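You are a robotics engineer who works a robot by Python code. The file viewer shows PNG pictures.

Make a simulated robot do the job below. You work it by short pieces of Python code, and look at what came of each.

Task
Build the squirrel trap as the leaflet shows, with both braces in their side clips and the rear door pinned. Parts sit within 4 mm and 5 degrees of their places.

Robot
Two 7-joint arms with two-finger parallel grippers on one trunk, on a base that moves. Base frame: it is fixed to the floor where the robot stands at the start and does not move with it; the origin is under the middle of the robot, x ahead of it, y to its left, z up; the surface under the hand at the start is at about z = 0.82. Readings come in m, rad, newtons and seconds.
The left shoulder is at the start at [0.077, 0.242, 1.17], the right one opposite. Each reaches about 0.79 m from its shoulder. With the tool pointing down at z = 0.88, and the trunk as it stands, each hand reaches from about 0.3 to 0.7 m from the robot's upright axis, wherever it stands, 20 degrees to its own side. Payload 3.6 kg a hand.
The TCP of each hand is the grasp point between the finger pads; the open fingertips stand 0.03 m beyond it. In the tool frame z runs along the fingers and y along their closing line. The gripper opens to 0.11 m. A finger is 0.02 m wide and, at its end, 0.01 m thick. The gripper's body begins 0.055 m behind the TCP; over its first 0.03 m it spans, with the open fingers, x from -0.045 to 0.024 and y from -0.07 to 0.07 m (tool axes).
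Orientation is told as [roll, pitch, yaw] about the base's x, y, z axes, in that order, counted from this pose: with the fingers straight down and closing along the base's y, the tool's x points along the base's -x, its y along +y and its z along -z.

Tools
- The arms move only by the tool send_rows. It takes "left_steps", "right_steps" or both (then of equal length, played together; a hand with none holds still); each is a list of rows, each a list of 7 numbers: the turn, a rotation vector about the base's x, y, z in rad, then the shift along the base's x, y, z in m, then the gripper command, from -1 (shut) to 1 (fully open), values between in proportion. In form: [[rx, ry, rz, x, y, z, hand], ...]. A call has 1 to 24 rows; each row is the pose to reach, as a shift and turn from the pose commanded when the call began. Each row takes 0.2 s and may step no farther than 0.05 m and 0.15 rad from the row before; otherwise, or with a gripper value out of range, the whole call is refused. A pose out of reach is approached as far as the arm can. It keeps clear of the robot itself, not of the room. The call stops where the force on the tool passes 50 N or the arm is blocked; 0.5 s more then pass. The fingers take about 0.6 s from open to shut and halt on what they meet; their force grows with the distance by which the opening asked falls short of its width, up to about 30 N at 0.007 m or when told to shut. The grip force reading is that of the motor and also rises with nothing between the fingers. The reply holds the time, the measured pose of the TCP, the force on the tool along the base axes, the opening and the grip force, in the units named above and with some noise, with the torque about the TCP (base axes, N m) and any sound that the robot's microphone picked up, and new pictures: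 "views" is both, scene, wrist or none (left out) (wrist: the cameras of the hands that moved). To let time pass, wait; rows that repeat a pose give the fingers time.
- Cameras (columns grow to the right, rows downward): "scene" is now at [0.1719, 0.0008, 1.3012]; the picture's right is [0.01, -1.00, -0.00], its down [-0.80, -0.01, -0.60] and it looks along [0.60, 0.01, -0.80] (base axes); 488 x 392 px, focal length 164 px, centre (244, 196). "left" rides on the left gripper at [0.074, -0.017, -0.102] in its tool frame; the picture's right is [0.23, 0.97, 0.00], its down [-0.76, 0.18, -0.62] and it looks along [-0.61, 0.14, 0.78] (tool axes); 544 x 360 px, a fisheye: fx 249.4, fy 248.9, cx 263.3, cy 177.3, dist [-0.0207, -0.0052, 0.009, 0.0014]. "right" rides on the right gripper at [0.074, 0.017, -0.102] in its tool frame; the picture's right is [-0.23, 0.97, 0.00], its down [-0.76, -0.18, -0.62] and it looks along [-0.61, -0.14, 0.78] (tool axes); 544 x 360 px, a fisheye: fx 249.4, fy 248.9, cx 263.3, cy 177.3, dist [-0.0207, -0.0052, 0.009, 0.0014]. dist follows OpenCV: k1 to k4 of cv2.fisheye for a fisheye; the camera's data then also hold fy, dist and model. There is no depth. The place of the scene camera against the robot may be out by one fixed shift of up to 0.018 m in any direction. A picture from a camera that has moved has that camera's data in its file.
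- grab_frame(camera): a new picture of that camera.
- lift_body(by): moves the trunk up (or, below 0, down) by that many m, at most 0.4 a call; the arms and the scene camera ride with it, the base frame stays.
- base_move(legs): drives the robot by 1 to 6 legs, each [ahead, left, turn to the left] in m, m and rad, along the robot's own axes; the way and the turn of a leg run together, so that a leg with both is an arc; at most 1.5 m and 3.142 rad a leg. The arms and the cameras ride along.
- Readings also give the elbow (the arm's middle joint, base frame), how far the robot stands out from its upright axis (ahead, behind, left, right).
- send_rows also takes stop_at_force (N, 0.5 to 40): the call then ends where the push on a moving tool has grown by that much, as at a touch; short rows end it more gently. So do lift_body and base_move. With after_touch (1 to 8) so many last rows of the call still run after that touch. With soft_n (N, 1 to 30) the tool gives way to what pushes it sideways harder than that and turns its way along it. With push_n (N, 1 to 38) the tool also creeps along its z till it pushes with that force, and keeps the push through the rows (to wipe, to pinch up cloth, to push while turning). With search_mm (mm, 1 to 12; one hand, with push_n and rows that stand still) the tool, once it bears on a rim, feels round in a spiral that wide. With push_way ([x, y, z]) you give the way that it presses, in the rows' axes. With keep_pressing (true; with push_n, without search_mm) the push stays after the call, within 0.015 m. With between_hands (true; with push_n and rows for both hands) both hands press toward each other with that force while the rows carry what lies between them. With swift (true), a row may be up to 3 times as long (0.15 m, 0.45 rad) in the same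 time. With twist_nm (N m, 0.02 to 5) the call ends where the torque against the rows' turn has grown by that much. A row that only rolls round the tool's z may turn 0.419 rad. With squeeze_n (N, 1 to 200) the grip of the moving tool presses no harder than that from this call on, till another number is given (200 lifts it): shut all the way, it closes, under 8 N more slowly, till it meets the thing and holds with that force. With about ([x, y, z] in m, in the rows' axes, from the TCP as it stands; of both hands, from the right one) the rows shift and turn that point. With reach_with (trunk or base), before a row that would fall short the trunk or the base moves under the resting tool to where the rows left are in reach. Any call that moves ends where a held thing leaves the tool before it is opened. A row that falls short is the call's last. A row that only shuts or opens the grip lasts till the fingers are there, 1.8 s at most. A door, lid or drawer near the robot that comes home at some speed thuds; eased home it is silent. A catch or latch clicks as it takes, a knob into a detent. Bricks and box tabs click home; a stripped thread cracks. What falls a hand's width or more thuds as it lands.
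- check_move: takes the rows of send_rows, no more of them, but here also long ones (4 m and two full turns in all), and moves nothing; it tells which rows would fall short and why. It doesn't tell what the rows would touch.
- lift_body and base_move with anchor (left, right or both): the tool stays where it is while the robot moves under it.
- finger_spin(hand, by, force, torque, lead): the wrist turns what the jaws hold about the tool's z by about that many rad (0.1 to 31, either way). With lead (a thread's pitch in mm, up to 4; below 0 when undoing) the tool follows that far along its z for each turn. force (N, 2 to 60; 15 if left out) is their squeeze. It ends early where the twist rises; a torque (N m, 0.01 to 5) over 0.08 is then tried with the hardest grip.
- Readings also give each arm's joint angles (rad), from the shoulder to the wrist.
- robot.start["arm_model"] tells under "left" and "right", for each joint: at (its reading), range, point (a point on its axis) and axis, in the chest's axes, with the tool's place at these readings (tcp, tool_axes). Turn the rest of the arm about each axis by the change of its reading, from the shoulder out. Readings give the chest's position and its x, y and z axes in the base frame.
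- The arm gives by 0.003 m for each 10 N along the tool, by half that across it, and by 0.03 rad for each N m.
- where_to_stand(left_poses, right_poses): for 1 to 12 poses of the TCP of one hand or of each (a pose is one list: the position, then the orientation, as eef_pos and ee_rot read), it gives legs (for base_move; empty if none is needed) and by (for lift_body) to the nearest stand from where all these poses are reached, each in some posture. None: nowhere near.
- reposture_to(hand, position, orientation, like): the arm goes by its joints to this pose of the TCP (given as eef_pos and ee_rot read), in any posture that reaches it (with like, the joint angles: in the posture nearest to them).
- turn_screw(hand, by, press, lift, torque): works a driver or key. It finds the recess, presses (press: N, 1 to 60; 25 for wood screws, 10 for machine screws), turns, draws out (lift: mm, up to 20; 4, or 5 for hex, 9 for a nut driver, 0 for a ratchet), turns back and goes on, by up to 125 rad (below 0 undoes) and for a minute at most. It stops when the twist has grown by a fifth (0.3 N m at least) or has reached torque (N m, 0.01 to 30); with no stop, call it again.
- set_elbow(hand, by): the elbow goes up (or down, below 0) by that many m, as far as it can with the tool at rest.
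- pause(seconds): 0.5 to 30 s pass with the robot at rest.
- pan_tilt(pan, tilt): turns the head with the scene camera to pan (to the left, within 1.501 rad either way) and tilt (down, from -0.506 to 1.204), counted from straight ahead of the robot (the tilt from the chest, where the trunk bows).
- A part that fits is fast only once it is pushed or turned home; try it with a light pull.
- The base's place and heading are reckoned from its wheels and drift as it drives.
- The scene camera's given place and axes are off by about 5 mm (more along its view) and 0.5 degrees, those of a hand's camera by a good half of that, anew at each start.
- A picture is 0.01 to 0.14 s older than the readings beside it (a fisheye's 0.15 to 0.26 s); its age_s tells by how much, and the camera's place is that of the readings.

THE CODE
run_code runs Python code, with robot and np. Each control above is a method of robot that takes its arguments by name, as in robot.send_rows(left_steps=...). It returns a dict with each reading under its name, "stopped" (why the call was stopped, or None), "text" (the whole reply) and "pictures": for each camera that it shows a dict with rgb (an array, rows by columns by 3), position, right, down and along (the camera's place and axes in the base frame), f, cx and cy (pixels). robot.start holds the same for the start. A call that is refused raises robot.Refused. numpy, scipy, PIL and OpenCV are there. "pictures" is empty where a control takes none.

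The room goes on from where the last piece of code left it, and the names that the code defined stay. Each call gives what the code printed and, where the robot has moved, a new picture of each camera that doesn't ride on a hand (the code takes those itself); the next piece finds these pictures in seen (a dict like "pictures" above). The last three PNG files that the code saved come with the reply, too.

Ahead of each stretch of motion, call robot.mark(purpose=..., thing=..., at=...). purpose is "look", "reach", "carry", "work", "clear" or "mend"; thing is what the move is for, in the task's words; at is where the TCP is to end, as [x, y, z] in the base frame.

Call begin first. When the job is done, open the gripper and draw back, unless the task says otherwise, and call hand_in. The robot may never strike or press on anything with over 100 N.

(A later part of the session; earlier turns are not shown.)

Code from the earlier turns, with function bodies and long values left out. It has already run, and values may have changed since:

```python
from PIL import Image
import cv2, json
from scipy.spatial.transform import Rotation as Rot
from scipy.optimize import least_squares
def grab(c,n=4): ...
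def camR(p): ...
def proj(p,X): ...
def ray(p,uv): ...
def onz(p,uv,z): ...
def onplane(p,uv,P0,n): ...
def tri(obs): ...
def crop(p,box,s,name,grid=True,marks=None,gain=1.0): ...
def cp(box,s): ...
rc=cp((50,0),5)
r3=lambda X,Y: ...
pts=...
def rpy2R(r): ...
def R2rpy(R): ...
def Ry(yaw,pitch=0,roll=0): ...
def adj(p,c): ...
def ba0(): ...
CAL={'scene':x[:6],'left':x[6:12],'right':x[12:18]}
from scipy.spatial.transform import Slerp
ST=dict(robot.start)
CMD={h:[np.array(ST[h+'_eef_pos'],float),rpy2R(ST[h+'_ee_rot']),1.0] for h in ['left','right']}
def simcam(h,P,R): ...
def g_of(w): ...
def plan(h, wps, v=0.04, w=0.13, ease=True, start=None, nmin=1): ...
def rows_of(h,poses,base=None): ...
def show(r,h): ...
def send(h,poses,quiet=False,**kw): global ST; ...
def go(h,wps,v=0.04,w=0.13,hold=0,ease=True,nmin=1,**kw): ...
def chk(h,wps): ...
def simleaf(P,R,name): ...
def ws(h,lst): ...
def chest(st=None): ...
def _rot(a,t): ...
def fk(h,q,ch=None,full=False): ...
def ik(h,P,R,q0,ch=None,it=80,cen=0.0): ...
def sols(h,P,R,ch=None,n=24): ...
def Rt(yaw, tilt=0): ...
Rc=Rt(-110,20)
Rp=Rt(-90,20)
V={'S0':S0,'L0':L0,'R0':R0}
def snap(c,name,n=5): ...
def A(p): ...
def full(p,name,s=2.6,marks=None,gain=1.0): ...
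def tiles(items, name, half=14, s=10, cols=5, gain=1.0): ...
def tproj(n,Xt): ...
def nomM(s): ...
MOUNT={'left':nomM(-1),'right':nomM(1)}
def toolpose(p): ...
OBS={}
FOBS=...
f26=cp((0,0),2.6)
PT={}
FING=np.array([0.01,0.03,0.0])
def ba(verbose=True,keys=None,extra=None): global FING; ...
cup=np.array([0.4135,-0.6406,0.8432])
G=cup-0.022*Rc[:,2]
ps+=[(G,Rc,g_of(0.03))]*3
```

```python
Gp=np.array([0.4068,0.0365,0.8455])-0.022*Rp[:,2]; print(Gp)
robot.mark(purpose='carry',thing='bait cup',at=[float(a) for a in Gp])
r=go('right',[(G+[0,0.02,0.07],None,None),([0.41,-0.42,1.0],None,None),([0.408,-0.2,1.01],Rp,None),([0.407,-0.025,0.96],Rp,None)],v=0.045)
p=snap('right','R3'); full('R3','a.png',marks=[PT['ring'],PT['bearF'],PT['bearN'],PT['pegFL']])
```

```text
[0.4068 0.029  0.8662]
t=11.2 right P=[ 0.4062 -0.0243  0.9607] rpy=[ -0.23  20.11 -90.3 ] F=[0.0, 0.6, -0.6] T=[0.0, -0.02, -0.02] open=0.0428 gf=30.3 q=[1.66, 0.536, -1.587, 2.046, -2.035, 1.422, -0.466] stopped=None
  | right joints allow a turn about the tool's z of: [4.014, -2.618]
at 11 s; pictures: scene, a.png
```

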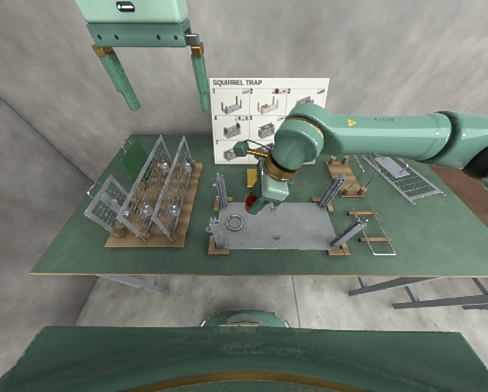

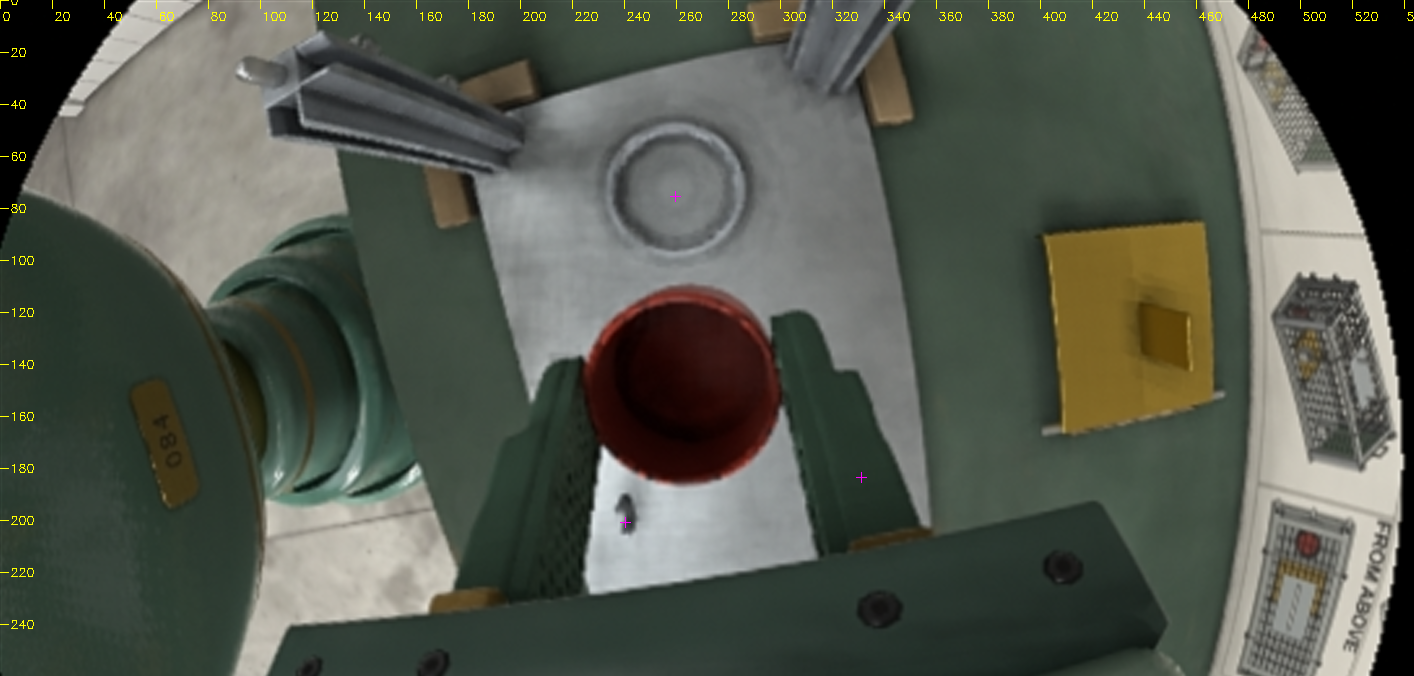

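```python
crop(V['R3'],(80,0,220,100),10,'a.png',gain=1.2)
crop(V['R3'],(210,0,360,215),6,'b.png',gain=1.1)
crop(V['R3'],(390,20,544,280),5,'c.png')
```

```text
at 11 s; pictures: a.png, b.png, c.png
```

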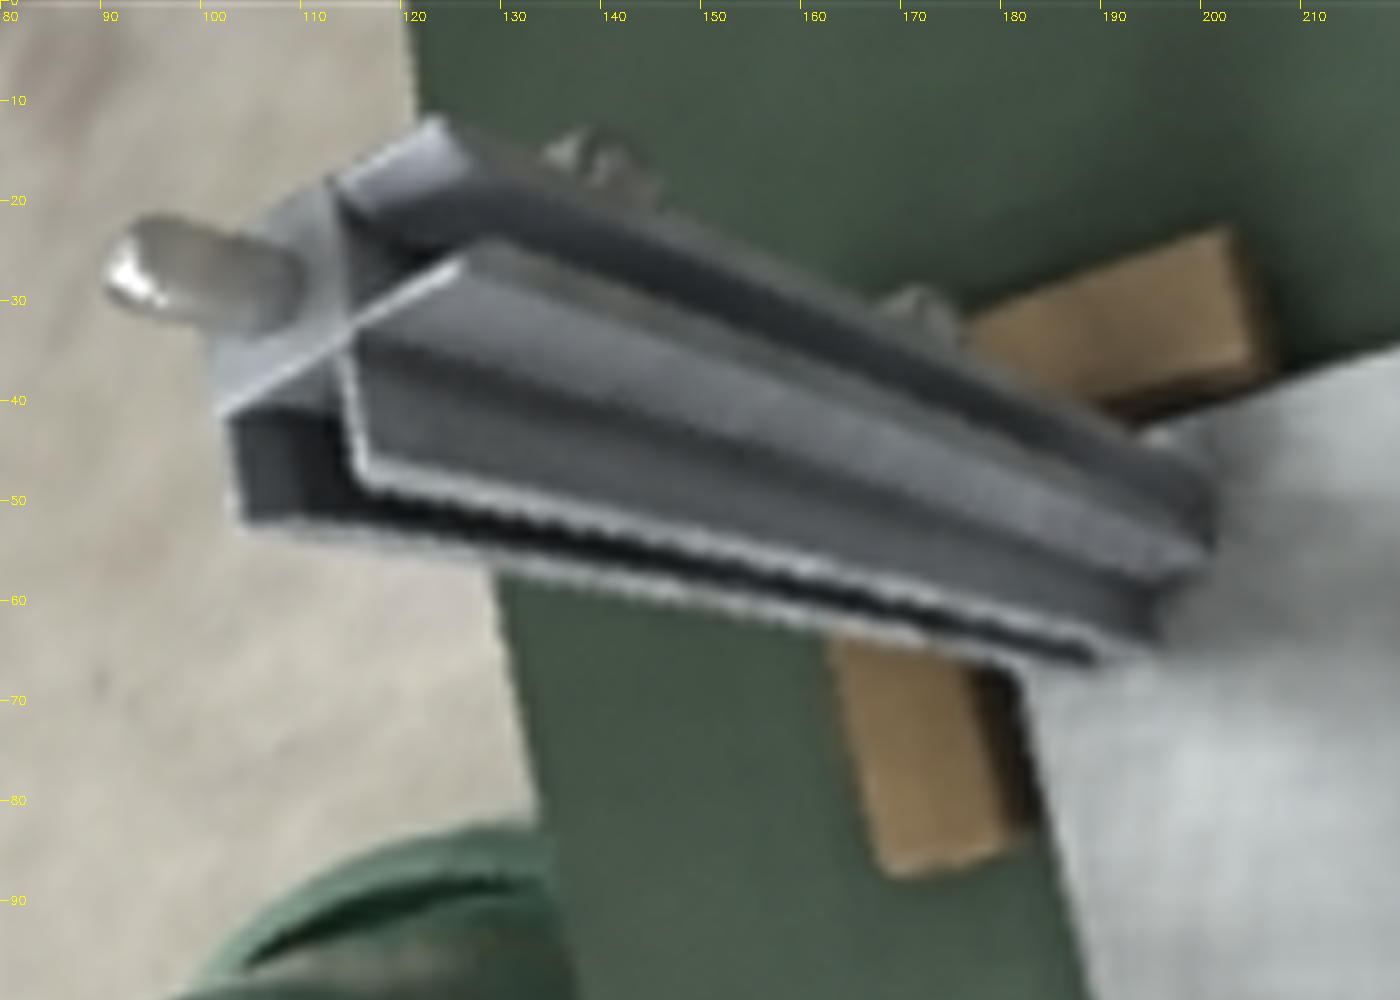

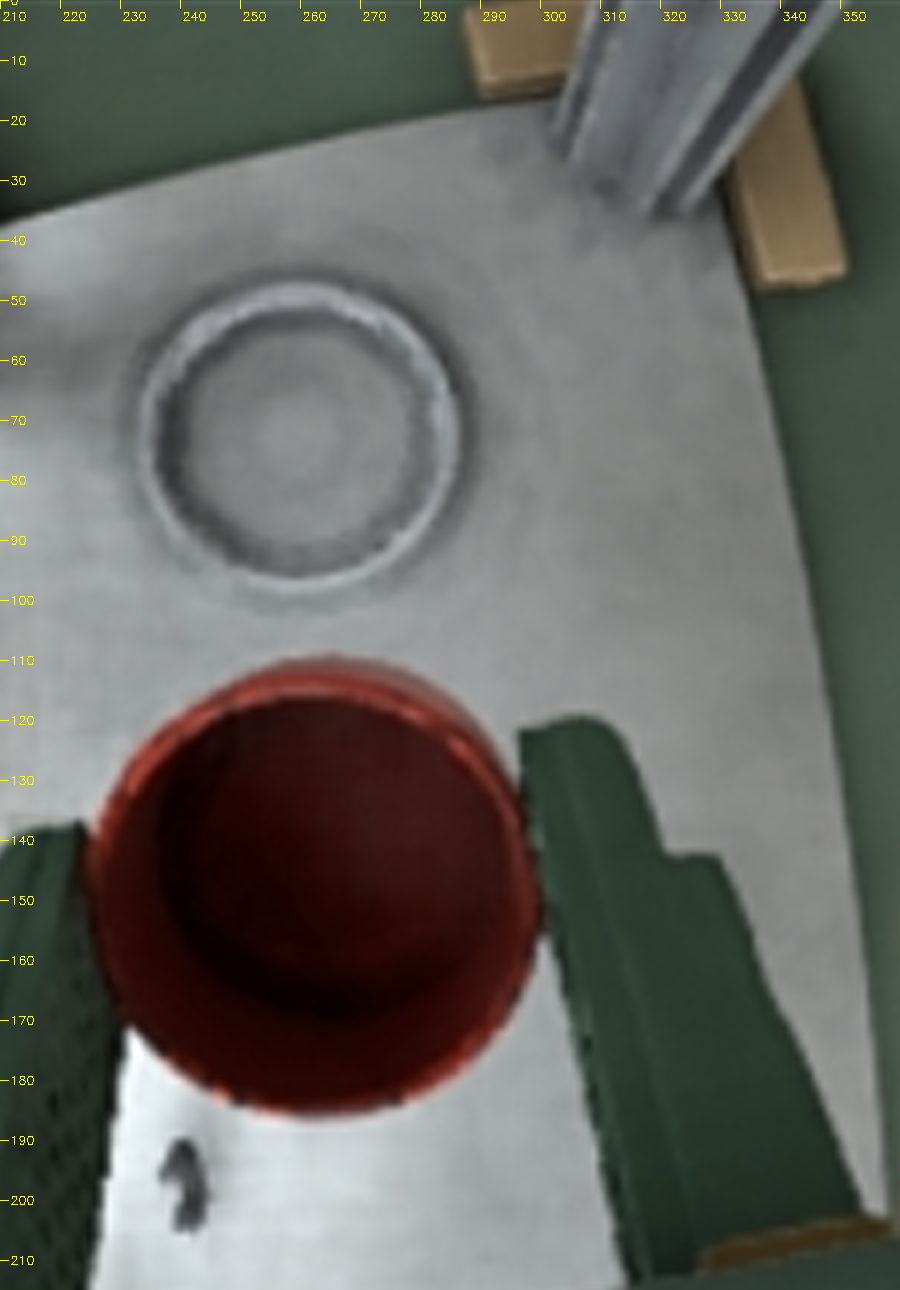

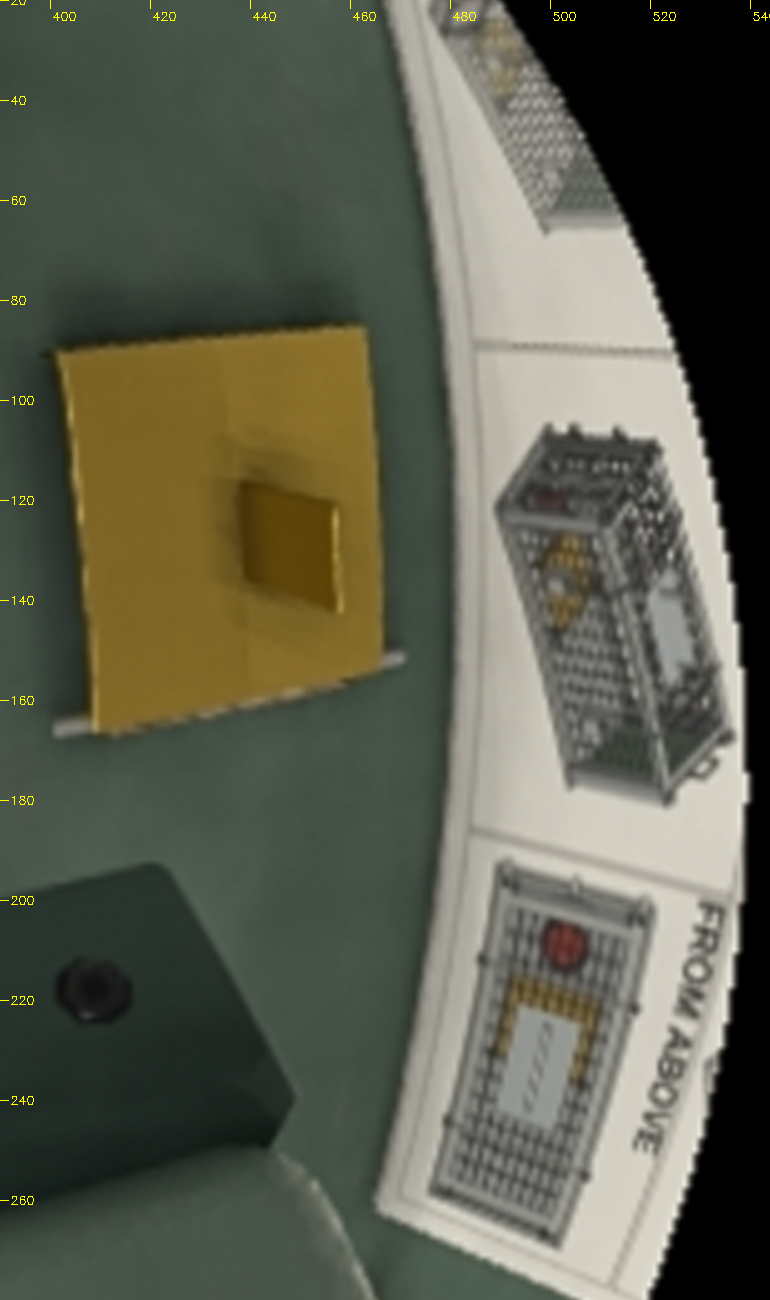

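```python
a_=cp((80,0),10);b_=cp((210,0),6);c_=cp((390,20),5)
OBS['ring']['R3']=b_(299,437)
OBS['bearN']['R3']=b_(186,1187)
OBS['trNL']['R3']=c_(60,352);OBS['trFL']['R3']=c_(365,326);OBS['trAxN']['R3']=c_(54,731)
OBS['leafBR']['R3']=c_(376,1208)
OBS['pegNL']={'R3':a_(128,268),'S0':(210.6,217.0)}
OBS['jigFLa']={'R3':b_(848,270),'L0':None}; del OBS['jigFLa']
OBS['roofhNL']['R2']=f26(846,25);OBS['roofhNR']['R2']=f26(1163,396)
FOBS+=[('R3',1,1,b_(519,731)),('R3',1,-1,b_(84,821))]
ba(['ring','bearN','bearF','trNL','trFL','trAxN','leafBR','pegNL','pegFL','pegFR','pegNR','roofhNL','roofhNR','cuprim'])
```

```text
[[-0.0032  0.011  -0.0034 -0.0029 -0.0004  0.0011]
 [ 0.0009 -0.0002  0.0027 -0.0007  0.0066 -0.0036]
 [ 0.0002 -0.0013 -0.0034 -0.0038 -0.0002  0.0037]] [0.0098 0.0298 0.0012] rms 0.25468730647393584
ring [0.4074 0.0389 0.8267] S0:-0.1,-0.0 L0:1.1,-0.1 R0:0.1,0.3 R3:-0.0,0.4
bearN [ 0.356  -0.0895  0.8301] S0:-0.4,0.1 R0:-0.1,0.1 R3:-0.1,0.1
bearF [ 0.4582 -0.0892  0.8319] S0:-0.1,-0.4 L0:0.1,-0.4 R0:-0.1,0.1
trNL [ 0.5547 -0.0026  0.8298] S0:-0.0,-0.3 L0:-0.1,0.2 R0:-0.0,0.2 R3:-0.4,-0.0
trFL [ 0.6493 -0.0026  0.8296] S0:0.3,0.1 L0:0.1,0.1 R0:0.0,-1.1 R3:0.3,0.0
trAxN [ 0.5462 -0.0896  0.8259] S0:0.3,-0.1 L0:1.0,0.0 R0:0.0,-0.5 R3:0.3,0.2
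leafBR [ 0.69   -0.2885  0.8214] S0:-0.2,0.2 L0:0.0,-0.3 R0:-0.1,0.0 R3:0.4,0.1
pegNL [0.3393 0.0791 0.98  ] R3:-0.0,-0.1 S0:0.3,0.1
pegFL [0.4762 0.0785 0.9779] S0:0.3,0.1 L0:0.1,-0.1 R0:0.0,0.2
pegFR [ 0.4783 -0.2611  0.9771] S0:0.1,-0.0 L0:-0.0,0.3 R0:0.0,-0.1
pegNR [ 0.3372 -0.2616  0.9774] S0:-0.1,-0.1 R0:-0.0,-0.0
roofhNL [ 0.4955 -0.5838  0.824 ] R0:-0.0,0.3 R1:0.7,-0.5 R2:-0.5,0.3
roofhNR [ 0.5323 -0.7171  0.8251] R0:-0.1,0.4 R1:0.1,0.3 R2:-0.2,-0.2
cuprim [ 0.4136 -0.6407  0.8503] S0:0.6,0.7 R0:-0.1,-0.1 R1:0.1,-0.2
fing [(-0.0, -0.2), (0.1, 0.0), (0.2, 0.1), (0.1, 0.1), (-0.0, -0.1), (0.0, 0.2), (-0.0, 0.0), (-0.1, -0.1), (-0.3, -0.3), (-0.2, -0.0)]
at 11 s; pictures: none, as the robot has not moved
```

```python
Xc=onz(A('R2'),(262.7,149.2),0.8503); P,R=toolpose('R2'); ct=(Xc-P)@R; print(Xc,ct, 'up in tool',R[2])
Gp=np.array([0.4074,0.0389,0.8525])-Rp@ct; print(Gp)
robot.mark(purpose='carry',thing='bait cup',at=[float(a) for a in Gp])
r=go('right',[(Gp+[0,-0.004,0.045],Rp,None),(Gp+[0,0,0.012],Rp,None)],v=0.03)
p=snap('right','R4'); P,R=toolpose('R4'); print(P,P+R@ct)
full('R4','a.png',marks=[PT['ring'],PT['bearF'],PT['bearN'],P+R@ct])
```

```text
[ 0.4135 -0.6399  0.8503] [0.0036 0.0006 0.0162] up in tool [ 0.3399 -0.005  -0.9405]
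[0.4068 0.03   0.8665]
t=12.8 right P=[0.4067 0.0297 0.8802] rpy=[ -0.17  20.11 -90.24] F=[-0.5, 0.3, 0.1] T=[-0.01, -0.01, 0.0] open=0.0428 gf=29.7 q=[1.506, 0.346, -1.681, 1.873, -2.189, 1.304, -0.38] stopped=None
  | right joints allow a turn about the tool's z of: [3.84, -2.793]
[0.4064 0.0288 0.8784] [0.407  0.0376 0.8644]
at 13 s; pictures: scene, a.png
```

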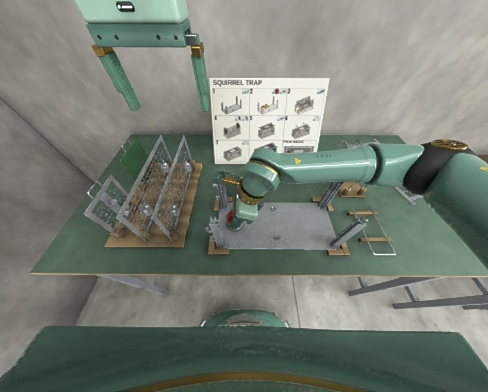

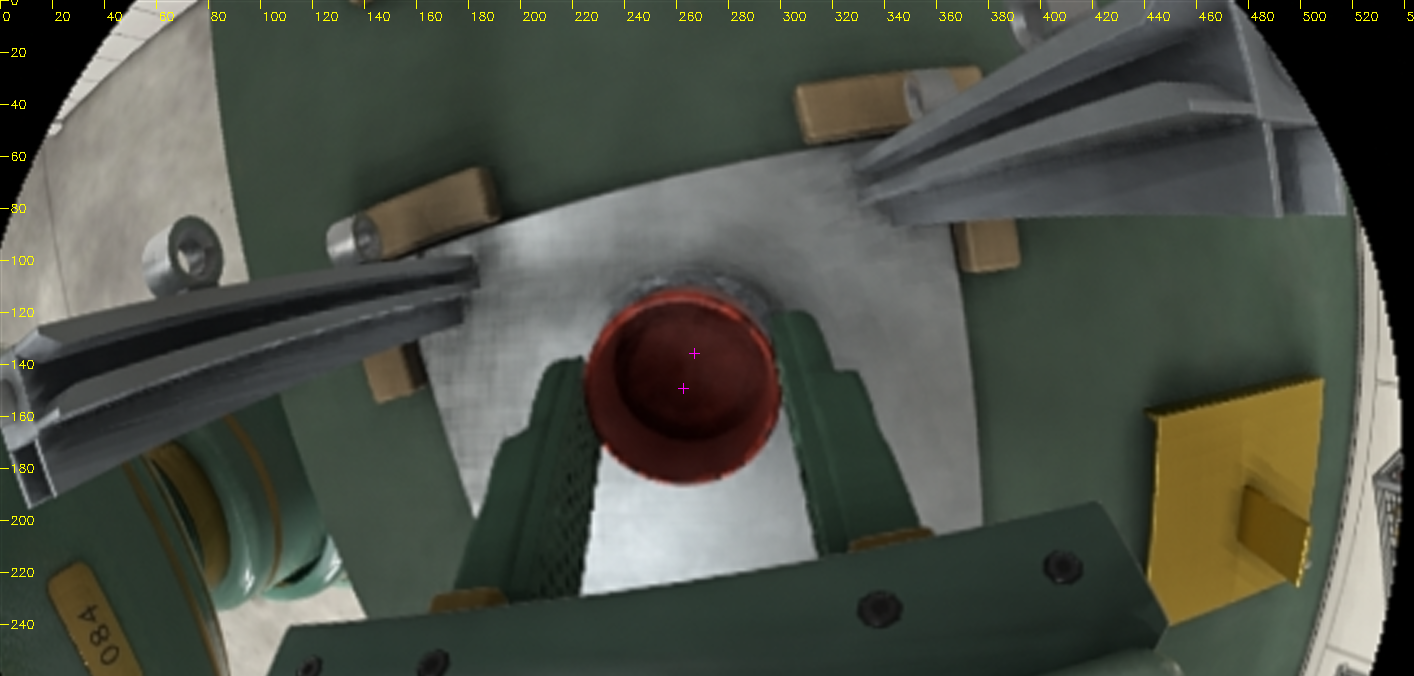

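```python
Gq=Gp+[0.0003,0.001,-0.003]
r=go('right',[(Gp+[0.0003,0.001,0.008],Rp,None),(Gq,Rp,None)],v=0.004,ease=False,stop_at_force=5)
p=snap('right','R5'); P,R=toolpose('R5'); print(P,P+R@ct)
full('R5','a.png',marks=[PT['ring'],P+R@ct])
```

```text
t=14.1 right P=[0.4056 0.0302 0.8731] rpy=[ -0.17  20.   -90.3 ] F=[-1.6, -1.8, 1.5] T=[-0.06, 0.05, 0.0] open=0.0428 gf=30.1 q=[1.494, 0.342, -1.689, 1.861, -2.196, 1.297, -0.382] stopped=stopped in row 4 (right hand): the force on the tool changed by as much as was asked; the commanded pose now lies on the row's line, as far along as the tool got
  | right joints allow a turn about the tool's z of: [3.84, -2.793] | stopped in row 4 (right hand): the force on the tool changed by as much as was asked; the commanded pose now lies on the row's line, as far along as the tool got
[0.4064 0.0295 0.873 ] [0.407  0.0383 0.859 ]
at 14 s; pictures: scene, a.png
```

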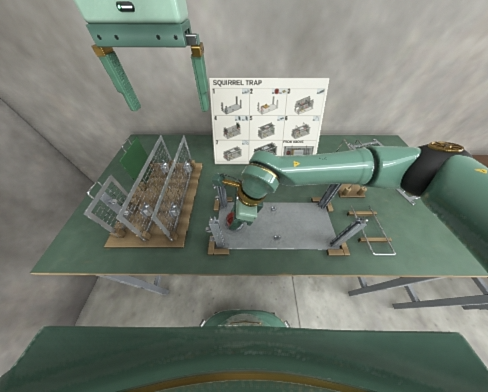

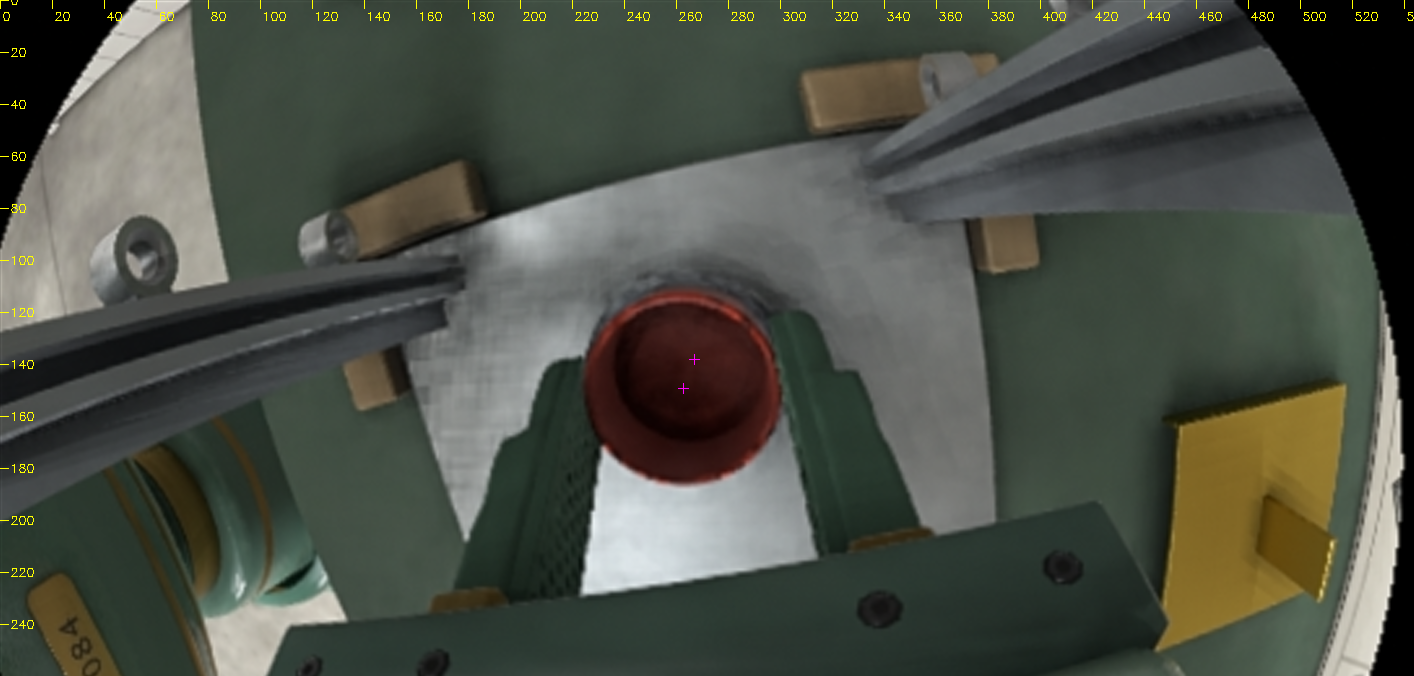

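```python
def over(n,box,s,name,lines=(),gain=1.0,marks=None,grid=True):
    p=A(n); im=crop(p,box,s,None,gain=gain,marks=marks,grid=grid)
    cols=[(255,0,255),(0,255,255),(255,255,0),(0,255,0),(255,128,0)]
    for i,L in enumerate(lines):
        uv=(proj(p,np.asarray(L))-box[:2])*s
        cv2.polylines(im,[(uv*16).round().astype(np.int32)],False,cols[i%5],1,cv2.LINE_AA,4)
    if name: Image.fromarray(im).save(name)
    return im
def circ(c,r,n=(0,0,1),N=60):
    n=np.array(n,float);n/=np.linalg.norm(n);a=np.cross(n,[0.3,0.5,0.1]);a/=np.linalg.norm(a);b=np.cross(n,a);t=np.linspace(0,2*np.pi,N)
    return np.asarray(c)+r*(np.outer(np.cos(t),a)+np.outer(np.sin(t),b))
rg=[circ([0.4074,0.0389,0.830],0.027)]
P,R=toolpose('R5');cc=P+R@ct
i1=over('R3',(220,35,300,115),7,None,rg,1.2)
i2=over('R5',(218,95,310,187),560/92,None,rg+[circ(cc-[0,0,0.03],0.022)],1.8)
i3=over('L0',(193,-2,233,38),14,None,rg,1.2)
i4=over('R0',(432,19,472,59),14,None,rg,1.2)
Image.fromarray(np.vstack([np.hstack([i1[:559,:559],i2[:559,:559]]),np.hstack([i3[:559,:559],i4[:559,:559]])])).save('a.png')
Image.fromarray(np.hstack([crop(V[n],(218,100,310,195),5,None,gain=2) for n in ['R2','R4','R5']])).save('b.png')
```

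```text
at 14 s; pictures: a.png, b.png
```

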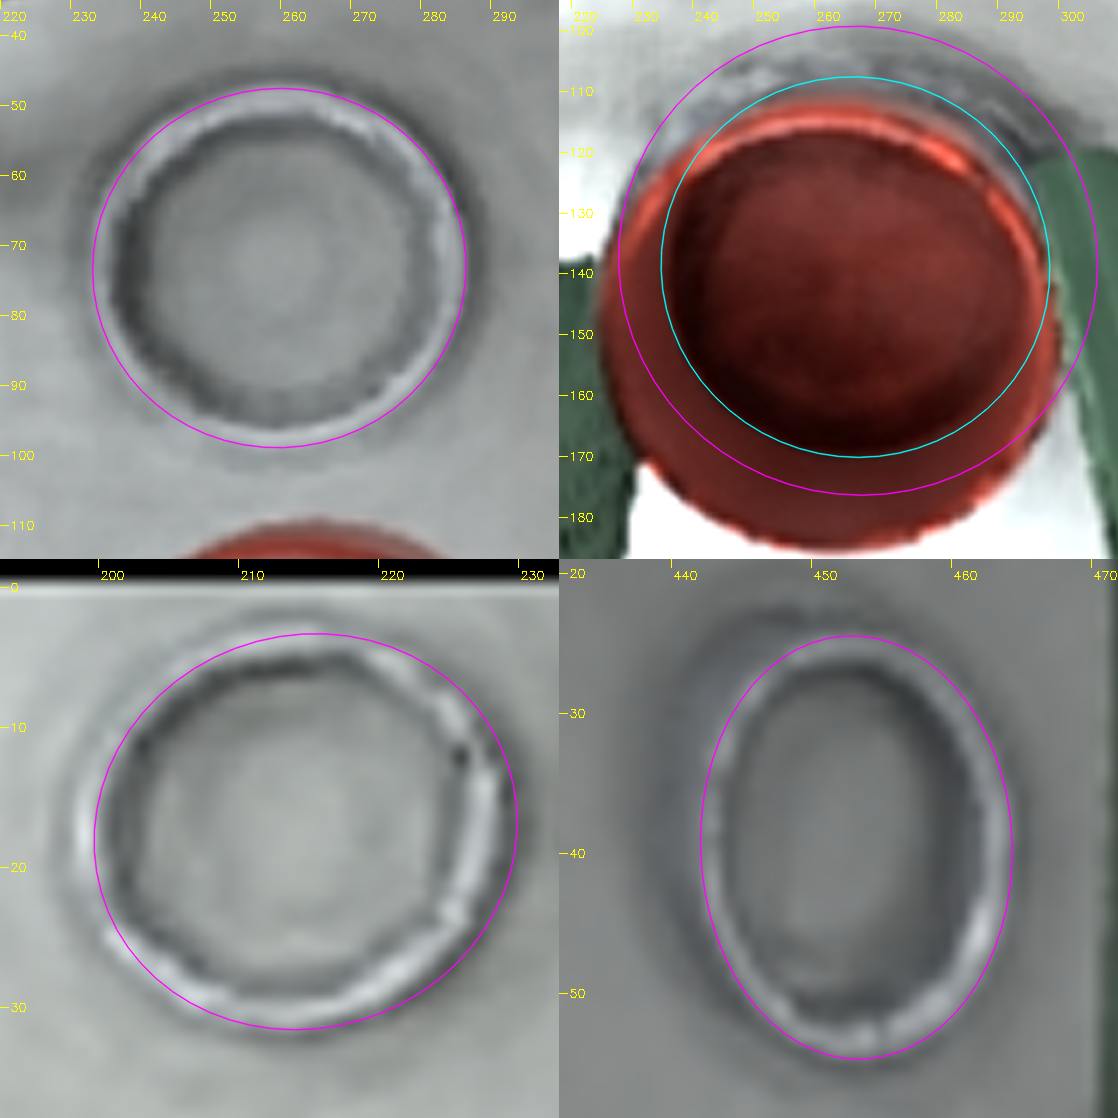

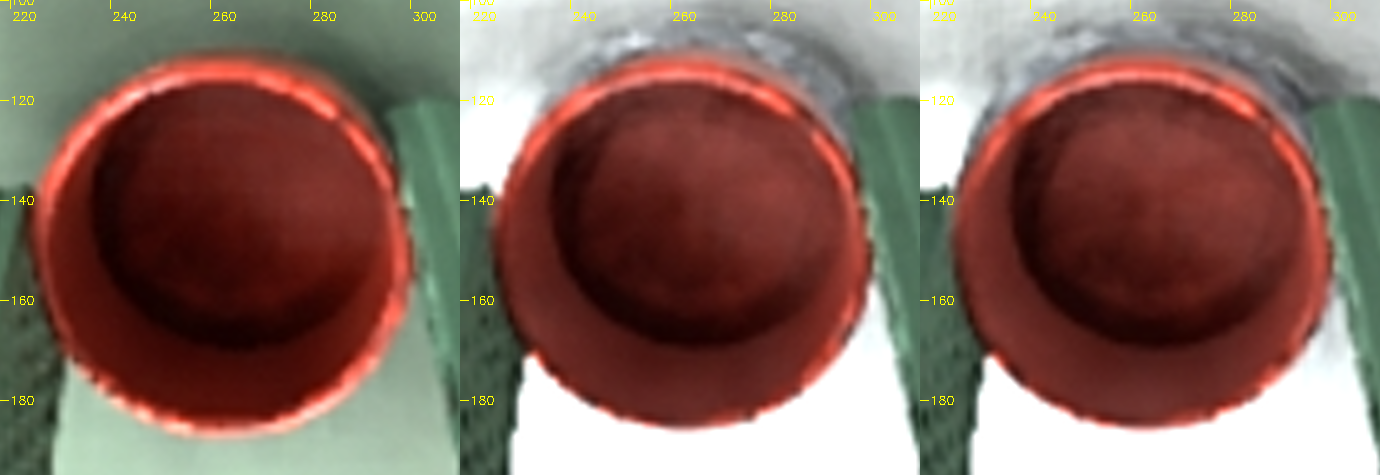

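```python
def send(h,poses,quiet=False,**kw):
    global ST
    n=len(poses); k=int(np.ceil(n/24)); sz=int(np.ceil(n/k))
    for i in range(0,n,sz):
        ch=poses[i:i+sz]
        r=robot.send_rows(**{h+'_steps':rows_of(h,ch)},views='none',**kw); ST=r
        if r['stopped']:
            Pm=np.array(r[h+'_eef_pos'],float)
            if "row's line" in r['stopped']:
                L=[CMD[h]]+list(ch); best=None
                for a,b in zip(L[:-1],L[1:]):
                    d=b[0]-a[0]; t=np.clip((Pm-a[0])@d/max(d@d,1e-12),0,1); Q=a[0]+t*d; e=np.linalg.norm(Q-Pm)
                    if best is None or e<best[0]: best=(e,Q,Slerp([0,1],Rot.from_matrix([a[1],b[1]]))(t).as_matrix(),b[2])
                CMD[h]=list(best[1:])
            else: CMD[h]=[Pm,rpy2R(r[h+'_ee_rot']),ch[-1][2]]
            break
        CMD[h]=[np.array(ch[-1][0]),ch[-1][1],ch[-1][2]]
    if not quiet: show(r,h)
    return r
def show(r,h):
    print(f"t={r['time_s']} {h} P={np.array(r[h+'_eef_pos'])} cmd={CMD[h][0]} rpy={np.degrees(r[h+'_ee_rot']).round(2)} F={r[h+'_force']} T={r[h+'_ft_torque']} open={r[h+'_opening']} gf={r[h+'_grip_force']} q={r[h+'_joint angles']}")
    ex=[l for l in r['text'].split('\n') if not any(l.startswith(k) for k in ['time_s','left_','right_','trunk travel','robot x','stands out','chest','head pan'])]
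    if ex: print('  |',' | '.join(ex))
CMD['right']=[np.array([0.4071,0.031,0.873]),Rp,g_of(0.03)]
r=go('right',[([0.4063,0.029,0.871],Rp,None),([0.4063,0.029,0.863],Rp,None)],v=0.003,ease=False,stop_at_force=7)
p=snap('right','R6'); P,R=toolpose('R6'); print(P,P+R@ct)
over('R6',(200,80,330,200),7,'a.png',gain=1.6)
```

```text
t=15.4 right P=[0.4055 0.0297 0.8677] cmd=[0.4063 0.029  0.8677] rpy=[  0.    20.17 -90.18] F=[-0.1, -0.7, 0.8] T=[-0.02, -0.08, 0.0] open=0.0428 gf=29.7 q=[1.487, 0.346, -1.693, 1.861, -2.204, 1.286, -0.382]
  | right joints allow a turn about the tool's z of: [3.84, -2.793] | stopped in row 4 (right hand): the force on the tool changed by as much as was asked; the commanded pose now lies on the row's line, as far along as the tool got
[0.4062 0.0278 0.8679] [0.4068 0.0367 0.8539]
at 15 s; pictures: scene, a.png
```

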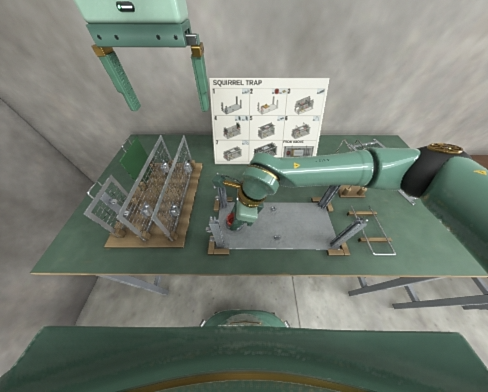

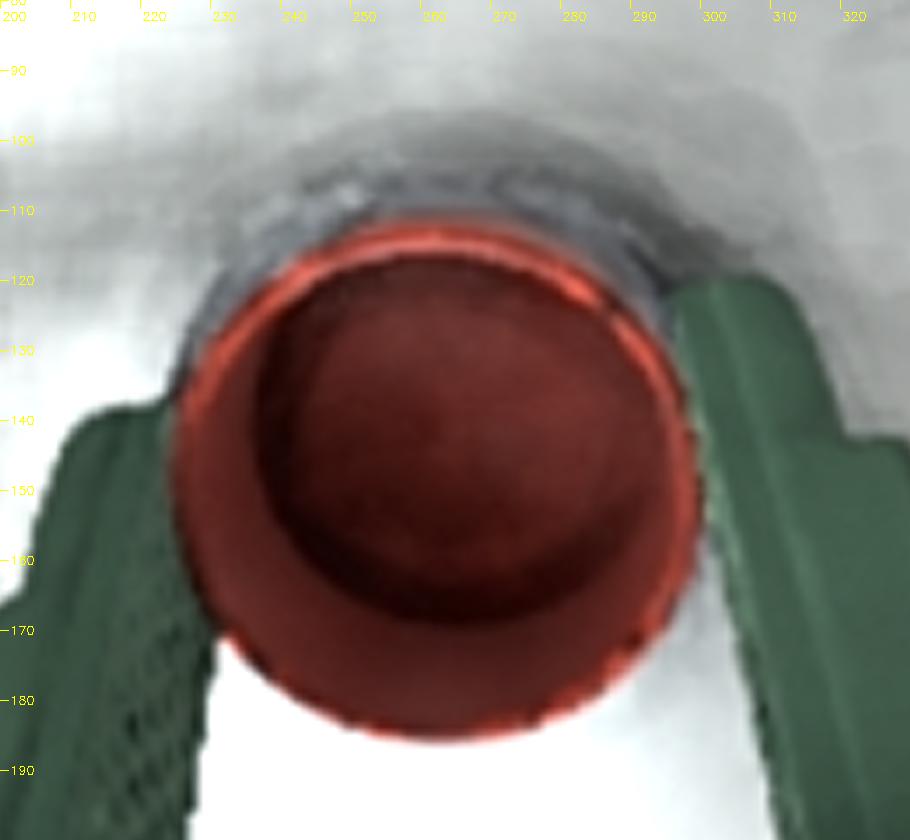

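```python
LB=PT['leafBL'];LU=PT['leafBR']-LB;LV=PT['leafTL']-LB
def simleaf(P,R):
    p=simcam('right',P,R); im=np.clip(V['R3']['rgb'],0,255).astype(np.uint8).copy()
    for a in [0,1/3,2/3,1]:
        for line in [[LB+LU*a+LV*b for b in np.linspace(0,.87,30)],[LB+LU*b+LV*a*.87 for b in np.linspace(0,1,30)]]:
            cv2.polylines(im,[proj(p,np.array(line)).astype(np.int32)],False,(255,255,0),1)
    for k in ['trNL','trFL','trAxN']: cv2.circle(im,tuple(proj(p,PT[k]).astype(int).tolist()),3,(0,255,255),1)
    print(p['position']); return im
def RR(yaw,pit): return Rot.from_euler('y',pit,degrees=True).as_matrix()@Ry(yaw)
c=[([0.63,-0.03,0.97],RR(-90,-20)),([0.65,-0.04,0.98],RR(-70,-30)),([0.65,-0.03,0.98],RR(-50,-30)),([0.66,-0.06,0.97],RR(-80,-35))]
ims=[simleaf(*a) for a in c]
Image.fromarray(np.vstack([np.hstack(ims[:2]),np.hstack(ims[2:])])).save('a.png')
```

```text
[0.6112 0.044  1.0717]
[0.591  0.0354 1.0637]
[0.5692 0.0377 1.0511]
[0.6048 0.0158 1.0558]
at 15 s; pictures: a.png
```

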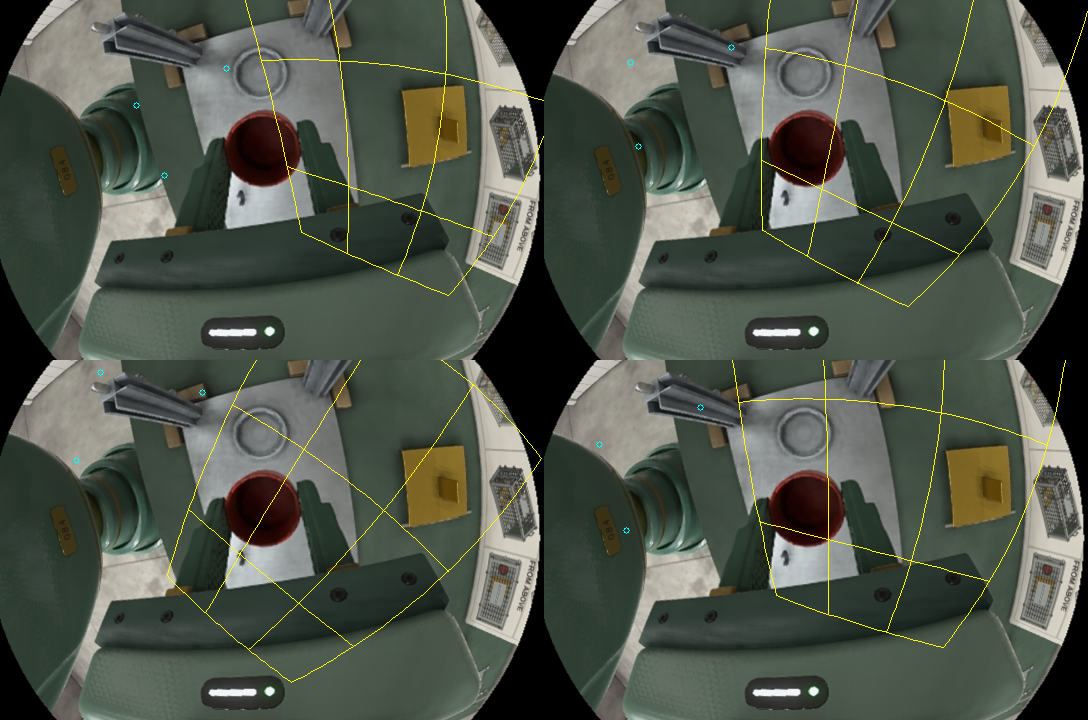

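```python
P0=CMD['right'][0]
robot.mark(purpose='clear',thing='bait cup',at=[0.425,0.0,0.985])
ps=[(P0,Rp,g_of(0.058))]*2
ps+=plan('right',[(P0+[0,-0.012,0.045],Rp,g_of(0.058)),([0.425,0.0,0.985],Rp,g_of(0.045))],start=[P0,Rp,g_of(0.058)])
r=send('right',ps)
p=snap('right','R7'); P,R=toolpose('R7'); print(P)
full('R7','a.png',marks=[PT['ring'],PT['bearF'],PT['bearN'],PT['pegNL'],PT['pegFL']])
def RR(R,pit): return Rot.from_euler('y',pit,degrees=True).as_matrix()@R
c=[([0.62,0.0,0.98],RR(Rp,-20)),([0.64,0.02,0.98],RR(Rp,-20)),([0.62,0.03,0.97],RR(Rt(-90,10),-15)),([0.64,0.0,0.97],RR(Rt(-80,15),-20))]
ims=[simleaf(*a) for a in c]
Image.fromarray(np.vstack([np.hstack(ims[:2]),np.hstack(ims[2:])])).save('b.png')
```

```text
t=17.8 right P=[0.4248 0.     0.9836] cmd=[ 0.425 -0.     0.985] rpy=[  0.06  20.05 -90.13] F=[-0.4, -0.2, 0.2] T=[0.02, -0.01, -0.02] open=0.045 gf=0.1 q=[1.707, 0.445, -1.56, 1.936, -1.988, 1.459, -0.499]
  | right joints allow a turn about the tool's z of: [4.014, -2.443]
[ 0.4258 -0.0006  0.9825]
[0.5946 0.0347 1.0997]
[0.6146 0.0547 1.0997]
[0.6072 0.0852 1.0839]
[0.6082 0.0474 1.0837]
at 18 s; pictures: scene, a.png, b.png
```

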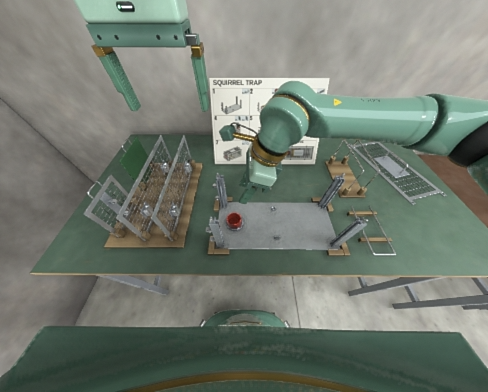

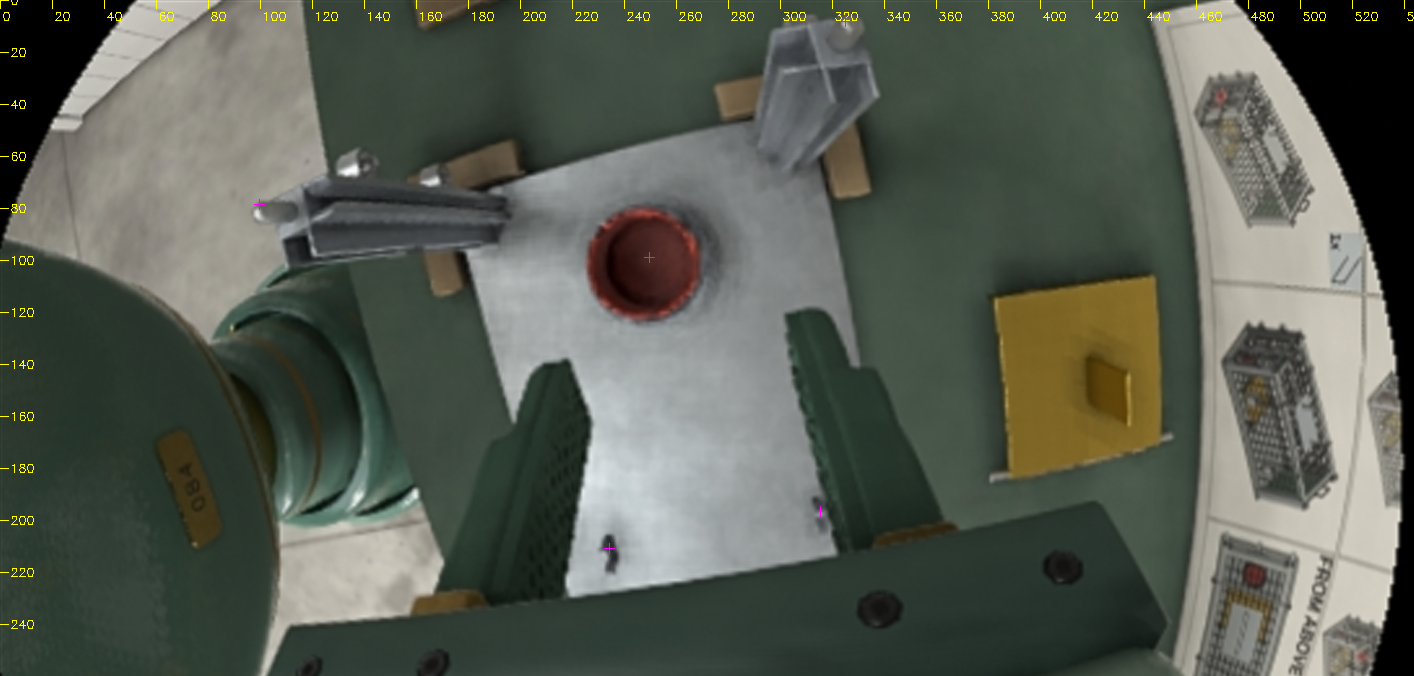

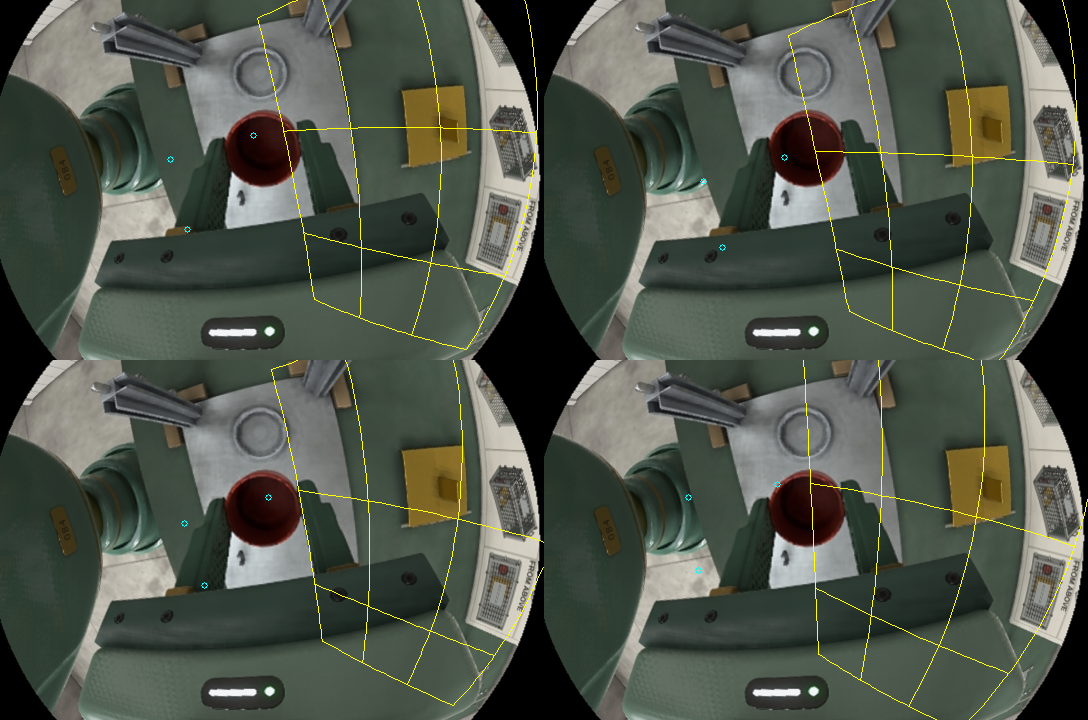

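```python
def send(h,poses,quiet=False,views='none',**kw):
    global ST
    n=len(poses); k=int(np.ceil(n/24)); sz=int(np.ceil(n/k))
    for i in range(0,n,sz):
        ch=poses[i:i+sz]
        r=robot.send_rows(**{h+'_steps':rows_of(h,ch)},views=views if i+sz>=n else 'none',**kw); ST=r
        if r['stopped']:
            Pm=np.array(r[h+'_eef_pos'],float)
            if "row's line" in r['stopped']:
                L=[CMD[h]]+list(ch); best=None
                for a,b in zip(L[:-1],L[1:]):
                    d=b[0]-a[0]; t=np.clip((Pm-a[0])@d/max(d@d,1e-12),0,1); Q=a[0]+t*d; e=np.linalg.norm(Q-Pm)
                    if best is None or e<best[0]: best=(e,Q,Slerp([0,1],Rot.from_matrix([a[1],b[1]]))(t).as_matrix(),b[2])
                CMD[h]=list(best[1:])
            else: CMD[h]=[Pm,rpy2R(r[h+'_ee_rot']),ch[-1][2]]
            break
        CMD[h]=[np.array(ch[-1][0]),ch[-1][1],ch[-1][2]]
    if not quiet: show(r,h)
    return r
Rl=RR(Rp,-15)
chk('right',[([0.625,-0.015,0.97],Rl,g_of(0.04)),([0.6,-0.055,0.87],Rt(-90,0),None)])
robot.mark(purpose='look',thing='leaflet',at=[0.625,-0.015,0.97])
r=go('right',[([0.53,-0.008,0.995],None,None),([0.625,-0.015,0.97],Rl,g_of(0.04))],views='wrist')
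q=dict(r['pictures']['right']);q['cam']='right';P,R=toolpose(q);print(P,np.degrees(R2rpy(R)))
p=snap('right','R8',8); P,R=toolpose('R8'); print(P,np.degrees(R2rpy(R)), np.degrees(R2rpy(Rl)))
def rect(n,O,U,W,nx,ny):
    p=A(n); a,b=np.meshgrid(np.linspace(0,1,nx),np.linspace(0,1,ny))
    uv=proj(p,O+a[...,None]*U+b[...,None]*W).astype(np.float32)
    return cv2.remap(np.clip(p['rgb'],0,255).astype(np.uint8),uv[...,0],uv[...,1],cv2.INTER_CUBIC)
Image.fromarray(rect('R8',LB+LV,LU,-LV,1500,1080)).save('b.png')
full('R8','a.png')
```

```text
every row is in reach
t=19.6 right P=[ 0.6246 -0.015   0.9698] cmd=[ 0.625 -0.015  0.97 ] rpy=[ 15.87  19.37 -84.45] F=[0.8, 0.1, -0.6] T=[0.01, 0.0, 0.02] open=0.0412 gf=0.1 q=[1.689, 0.269, -1.588, 1.215, -1.955, 1.29, -1.033]
  | right joints allow a turn about the tool's z of: [4.363, -1.92]
[ 0.6236 -0.0156  0.9705] [ 15.8914  19.2845 -84.5564]
[ 0.6236 -0.0156  0.9705] [ 15.8914  19.2845 -84.5564] [ 15.9153  19.291  -84.6185]
at 20 s; pictures: scene, b.png, a.png
```

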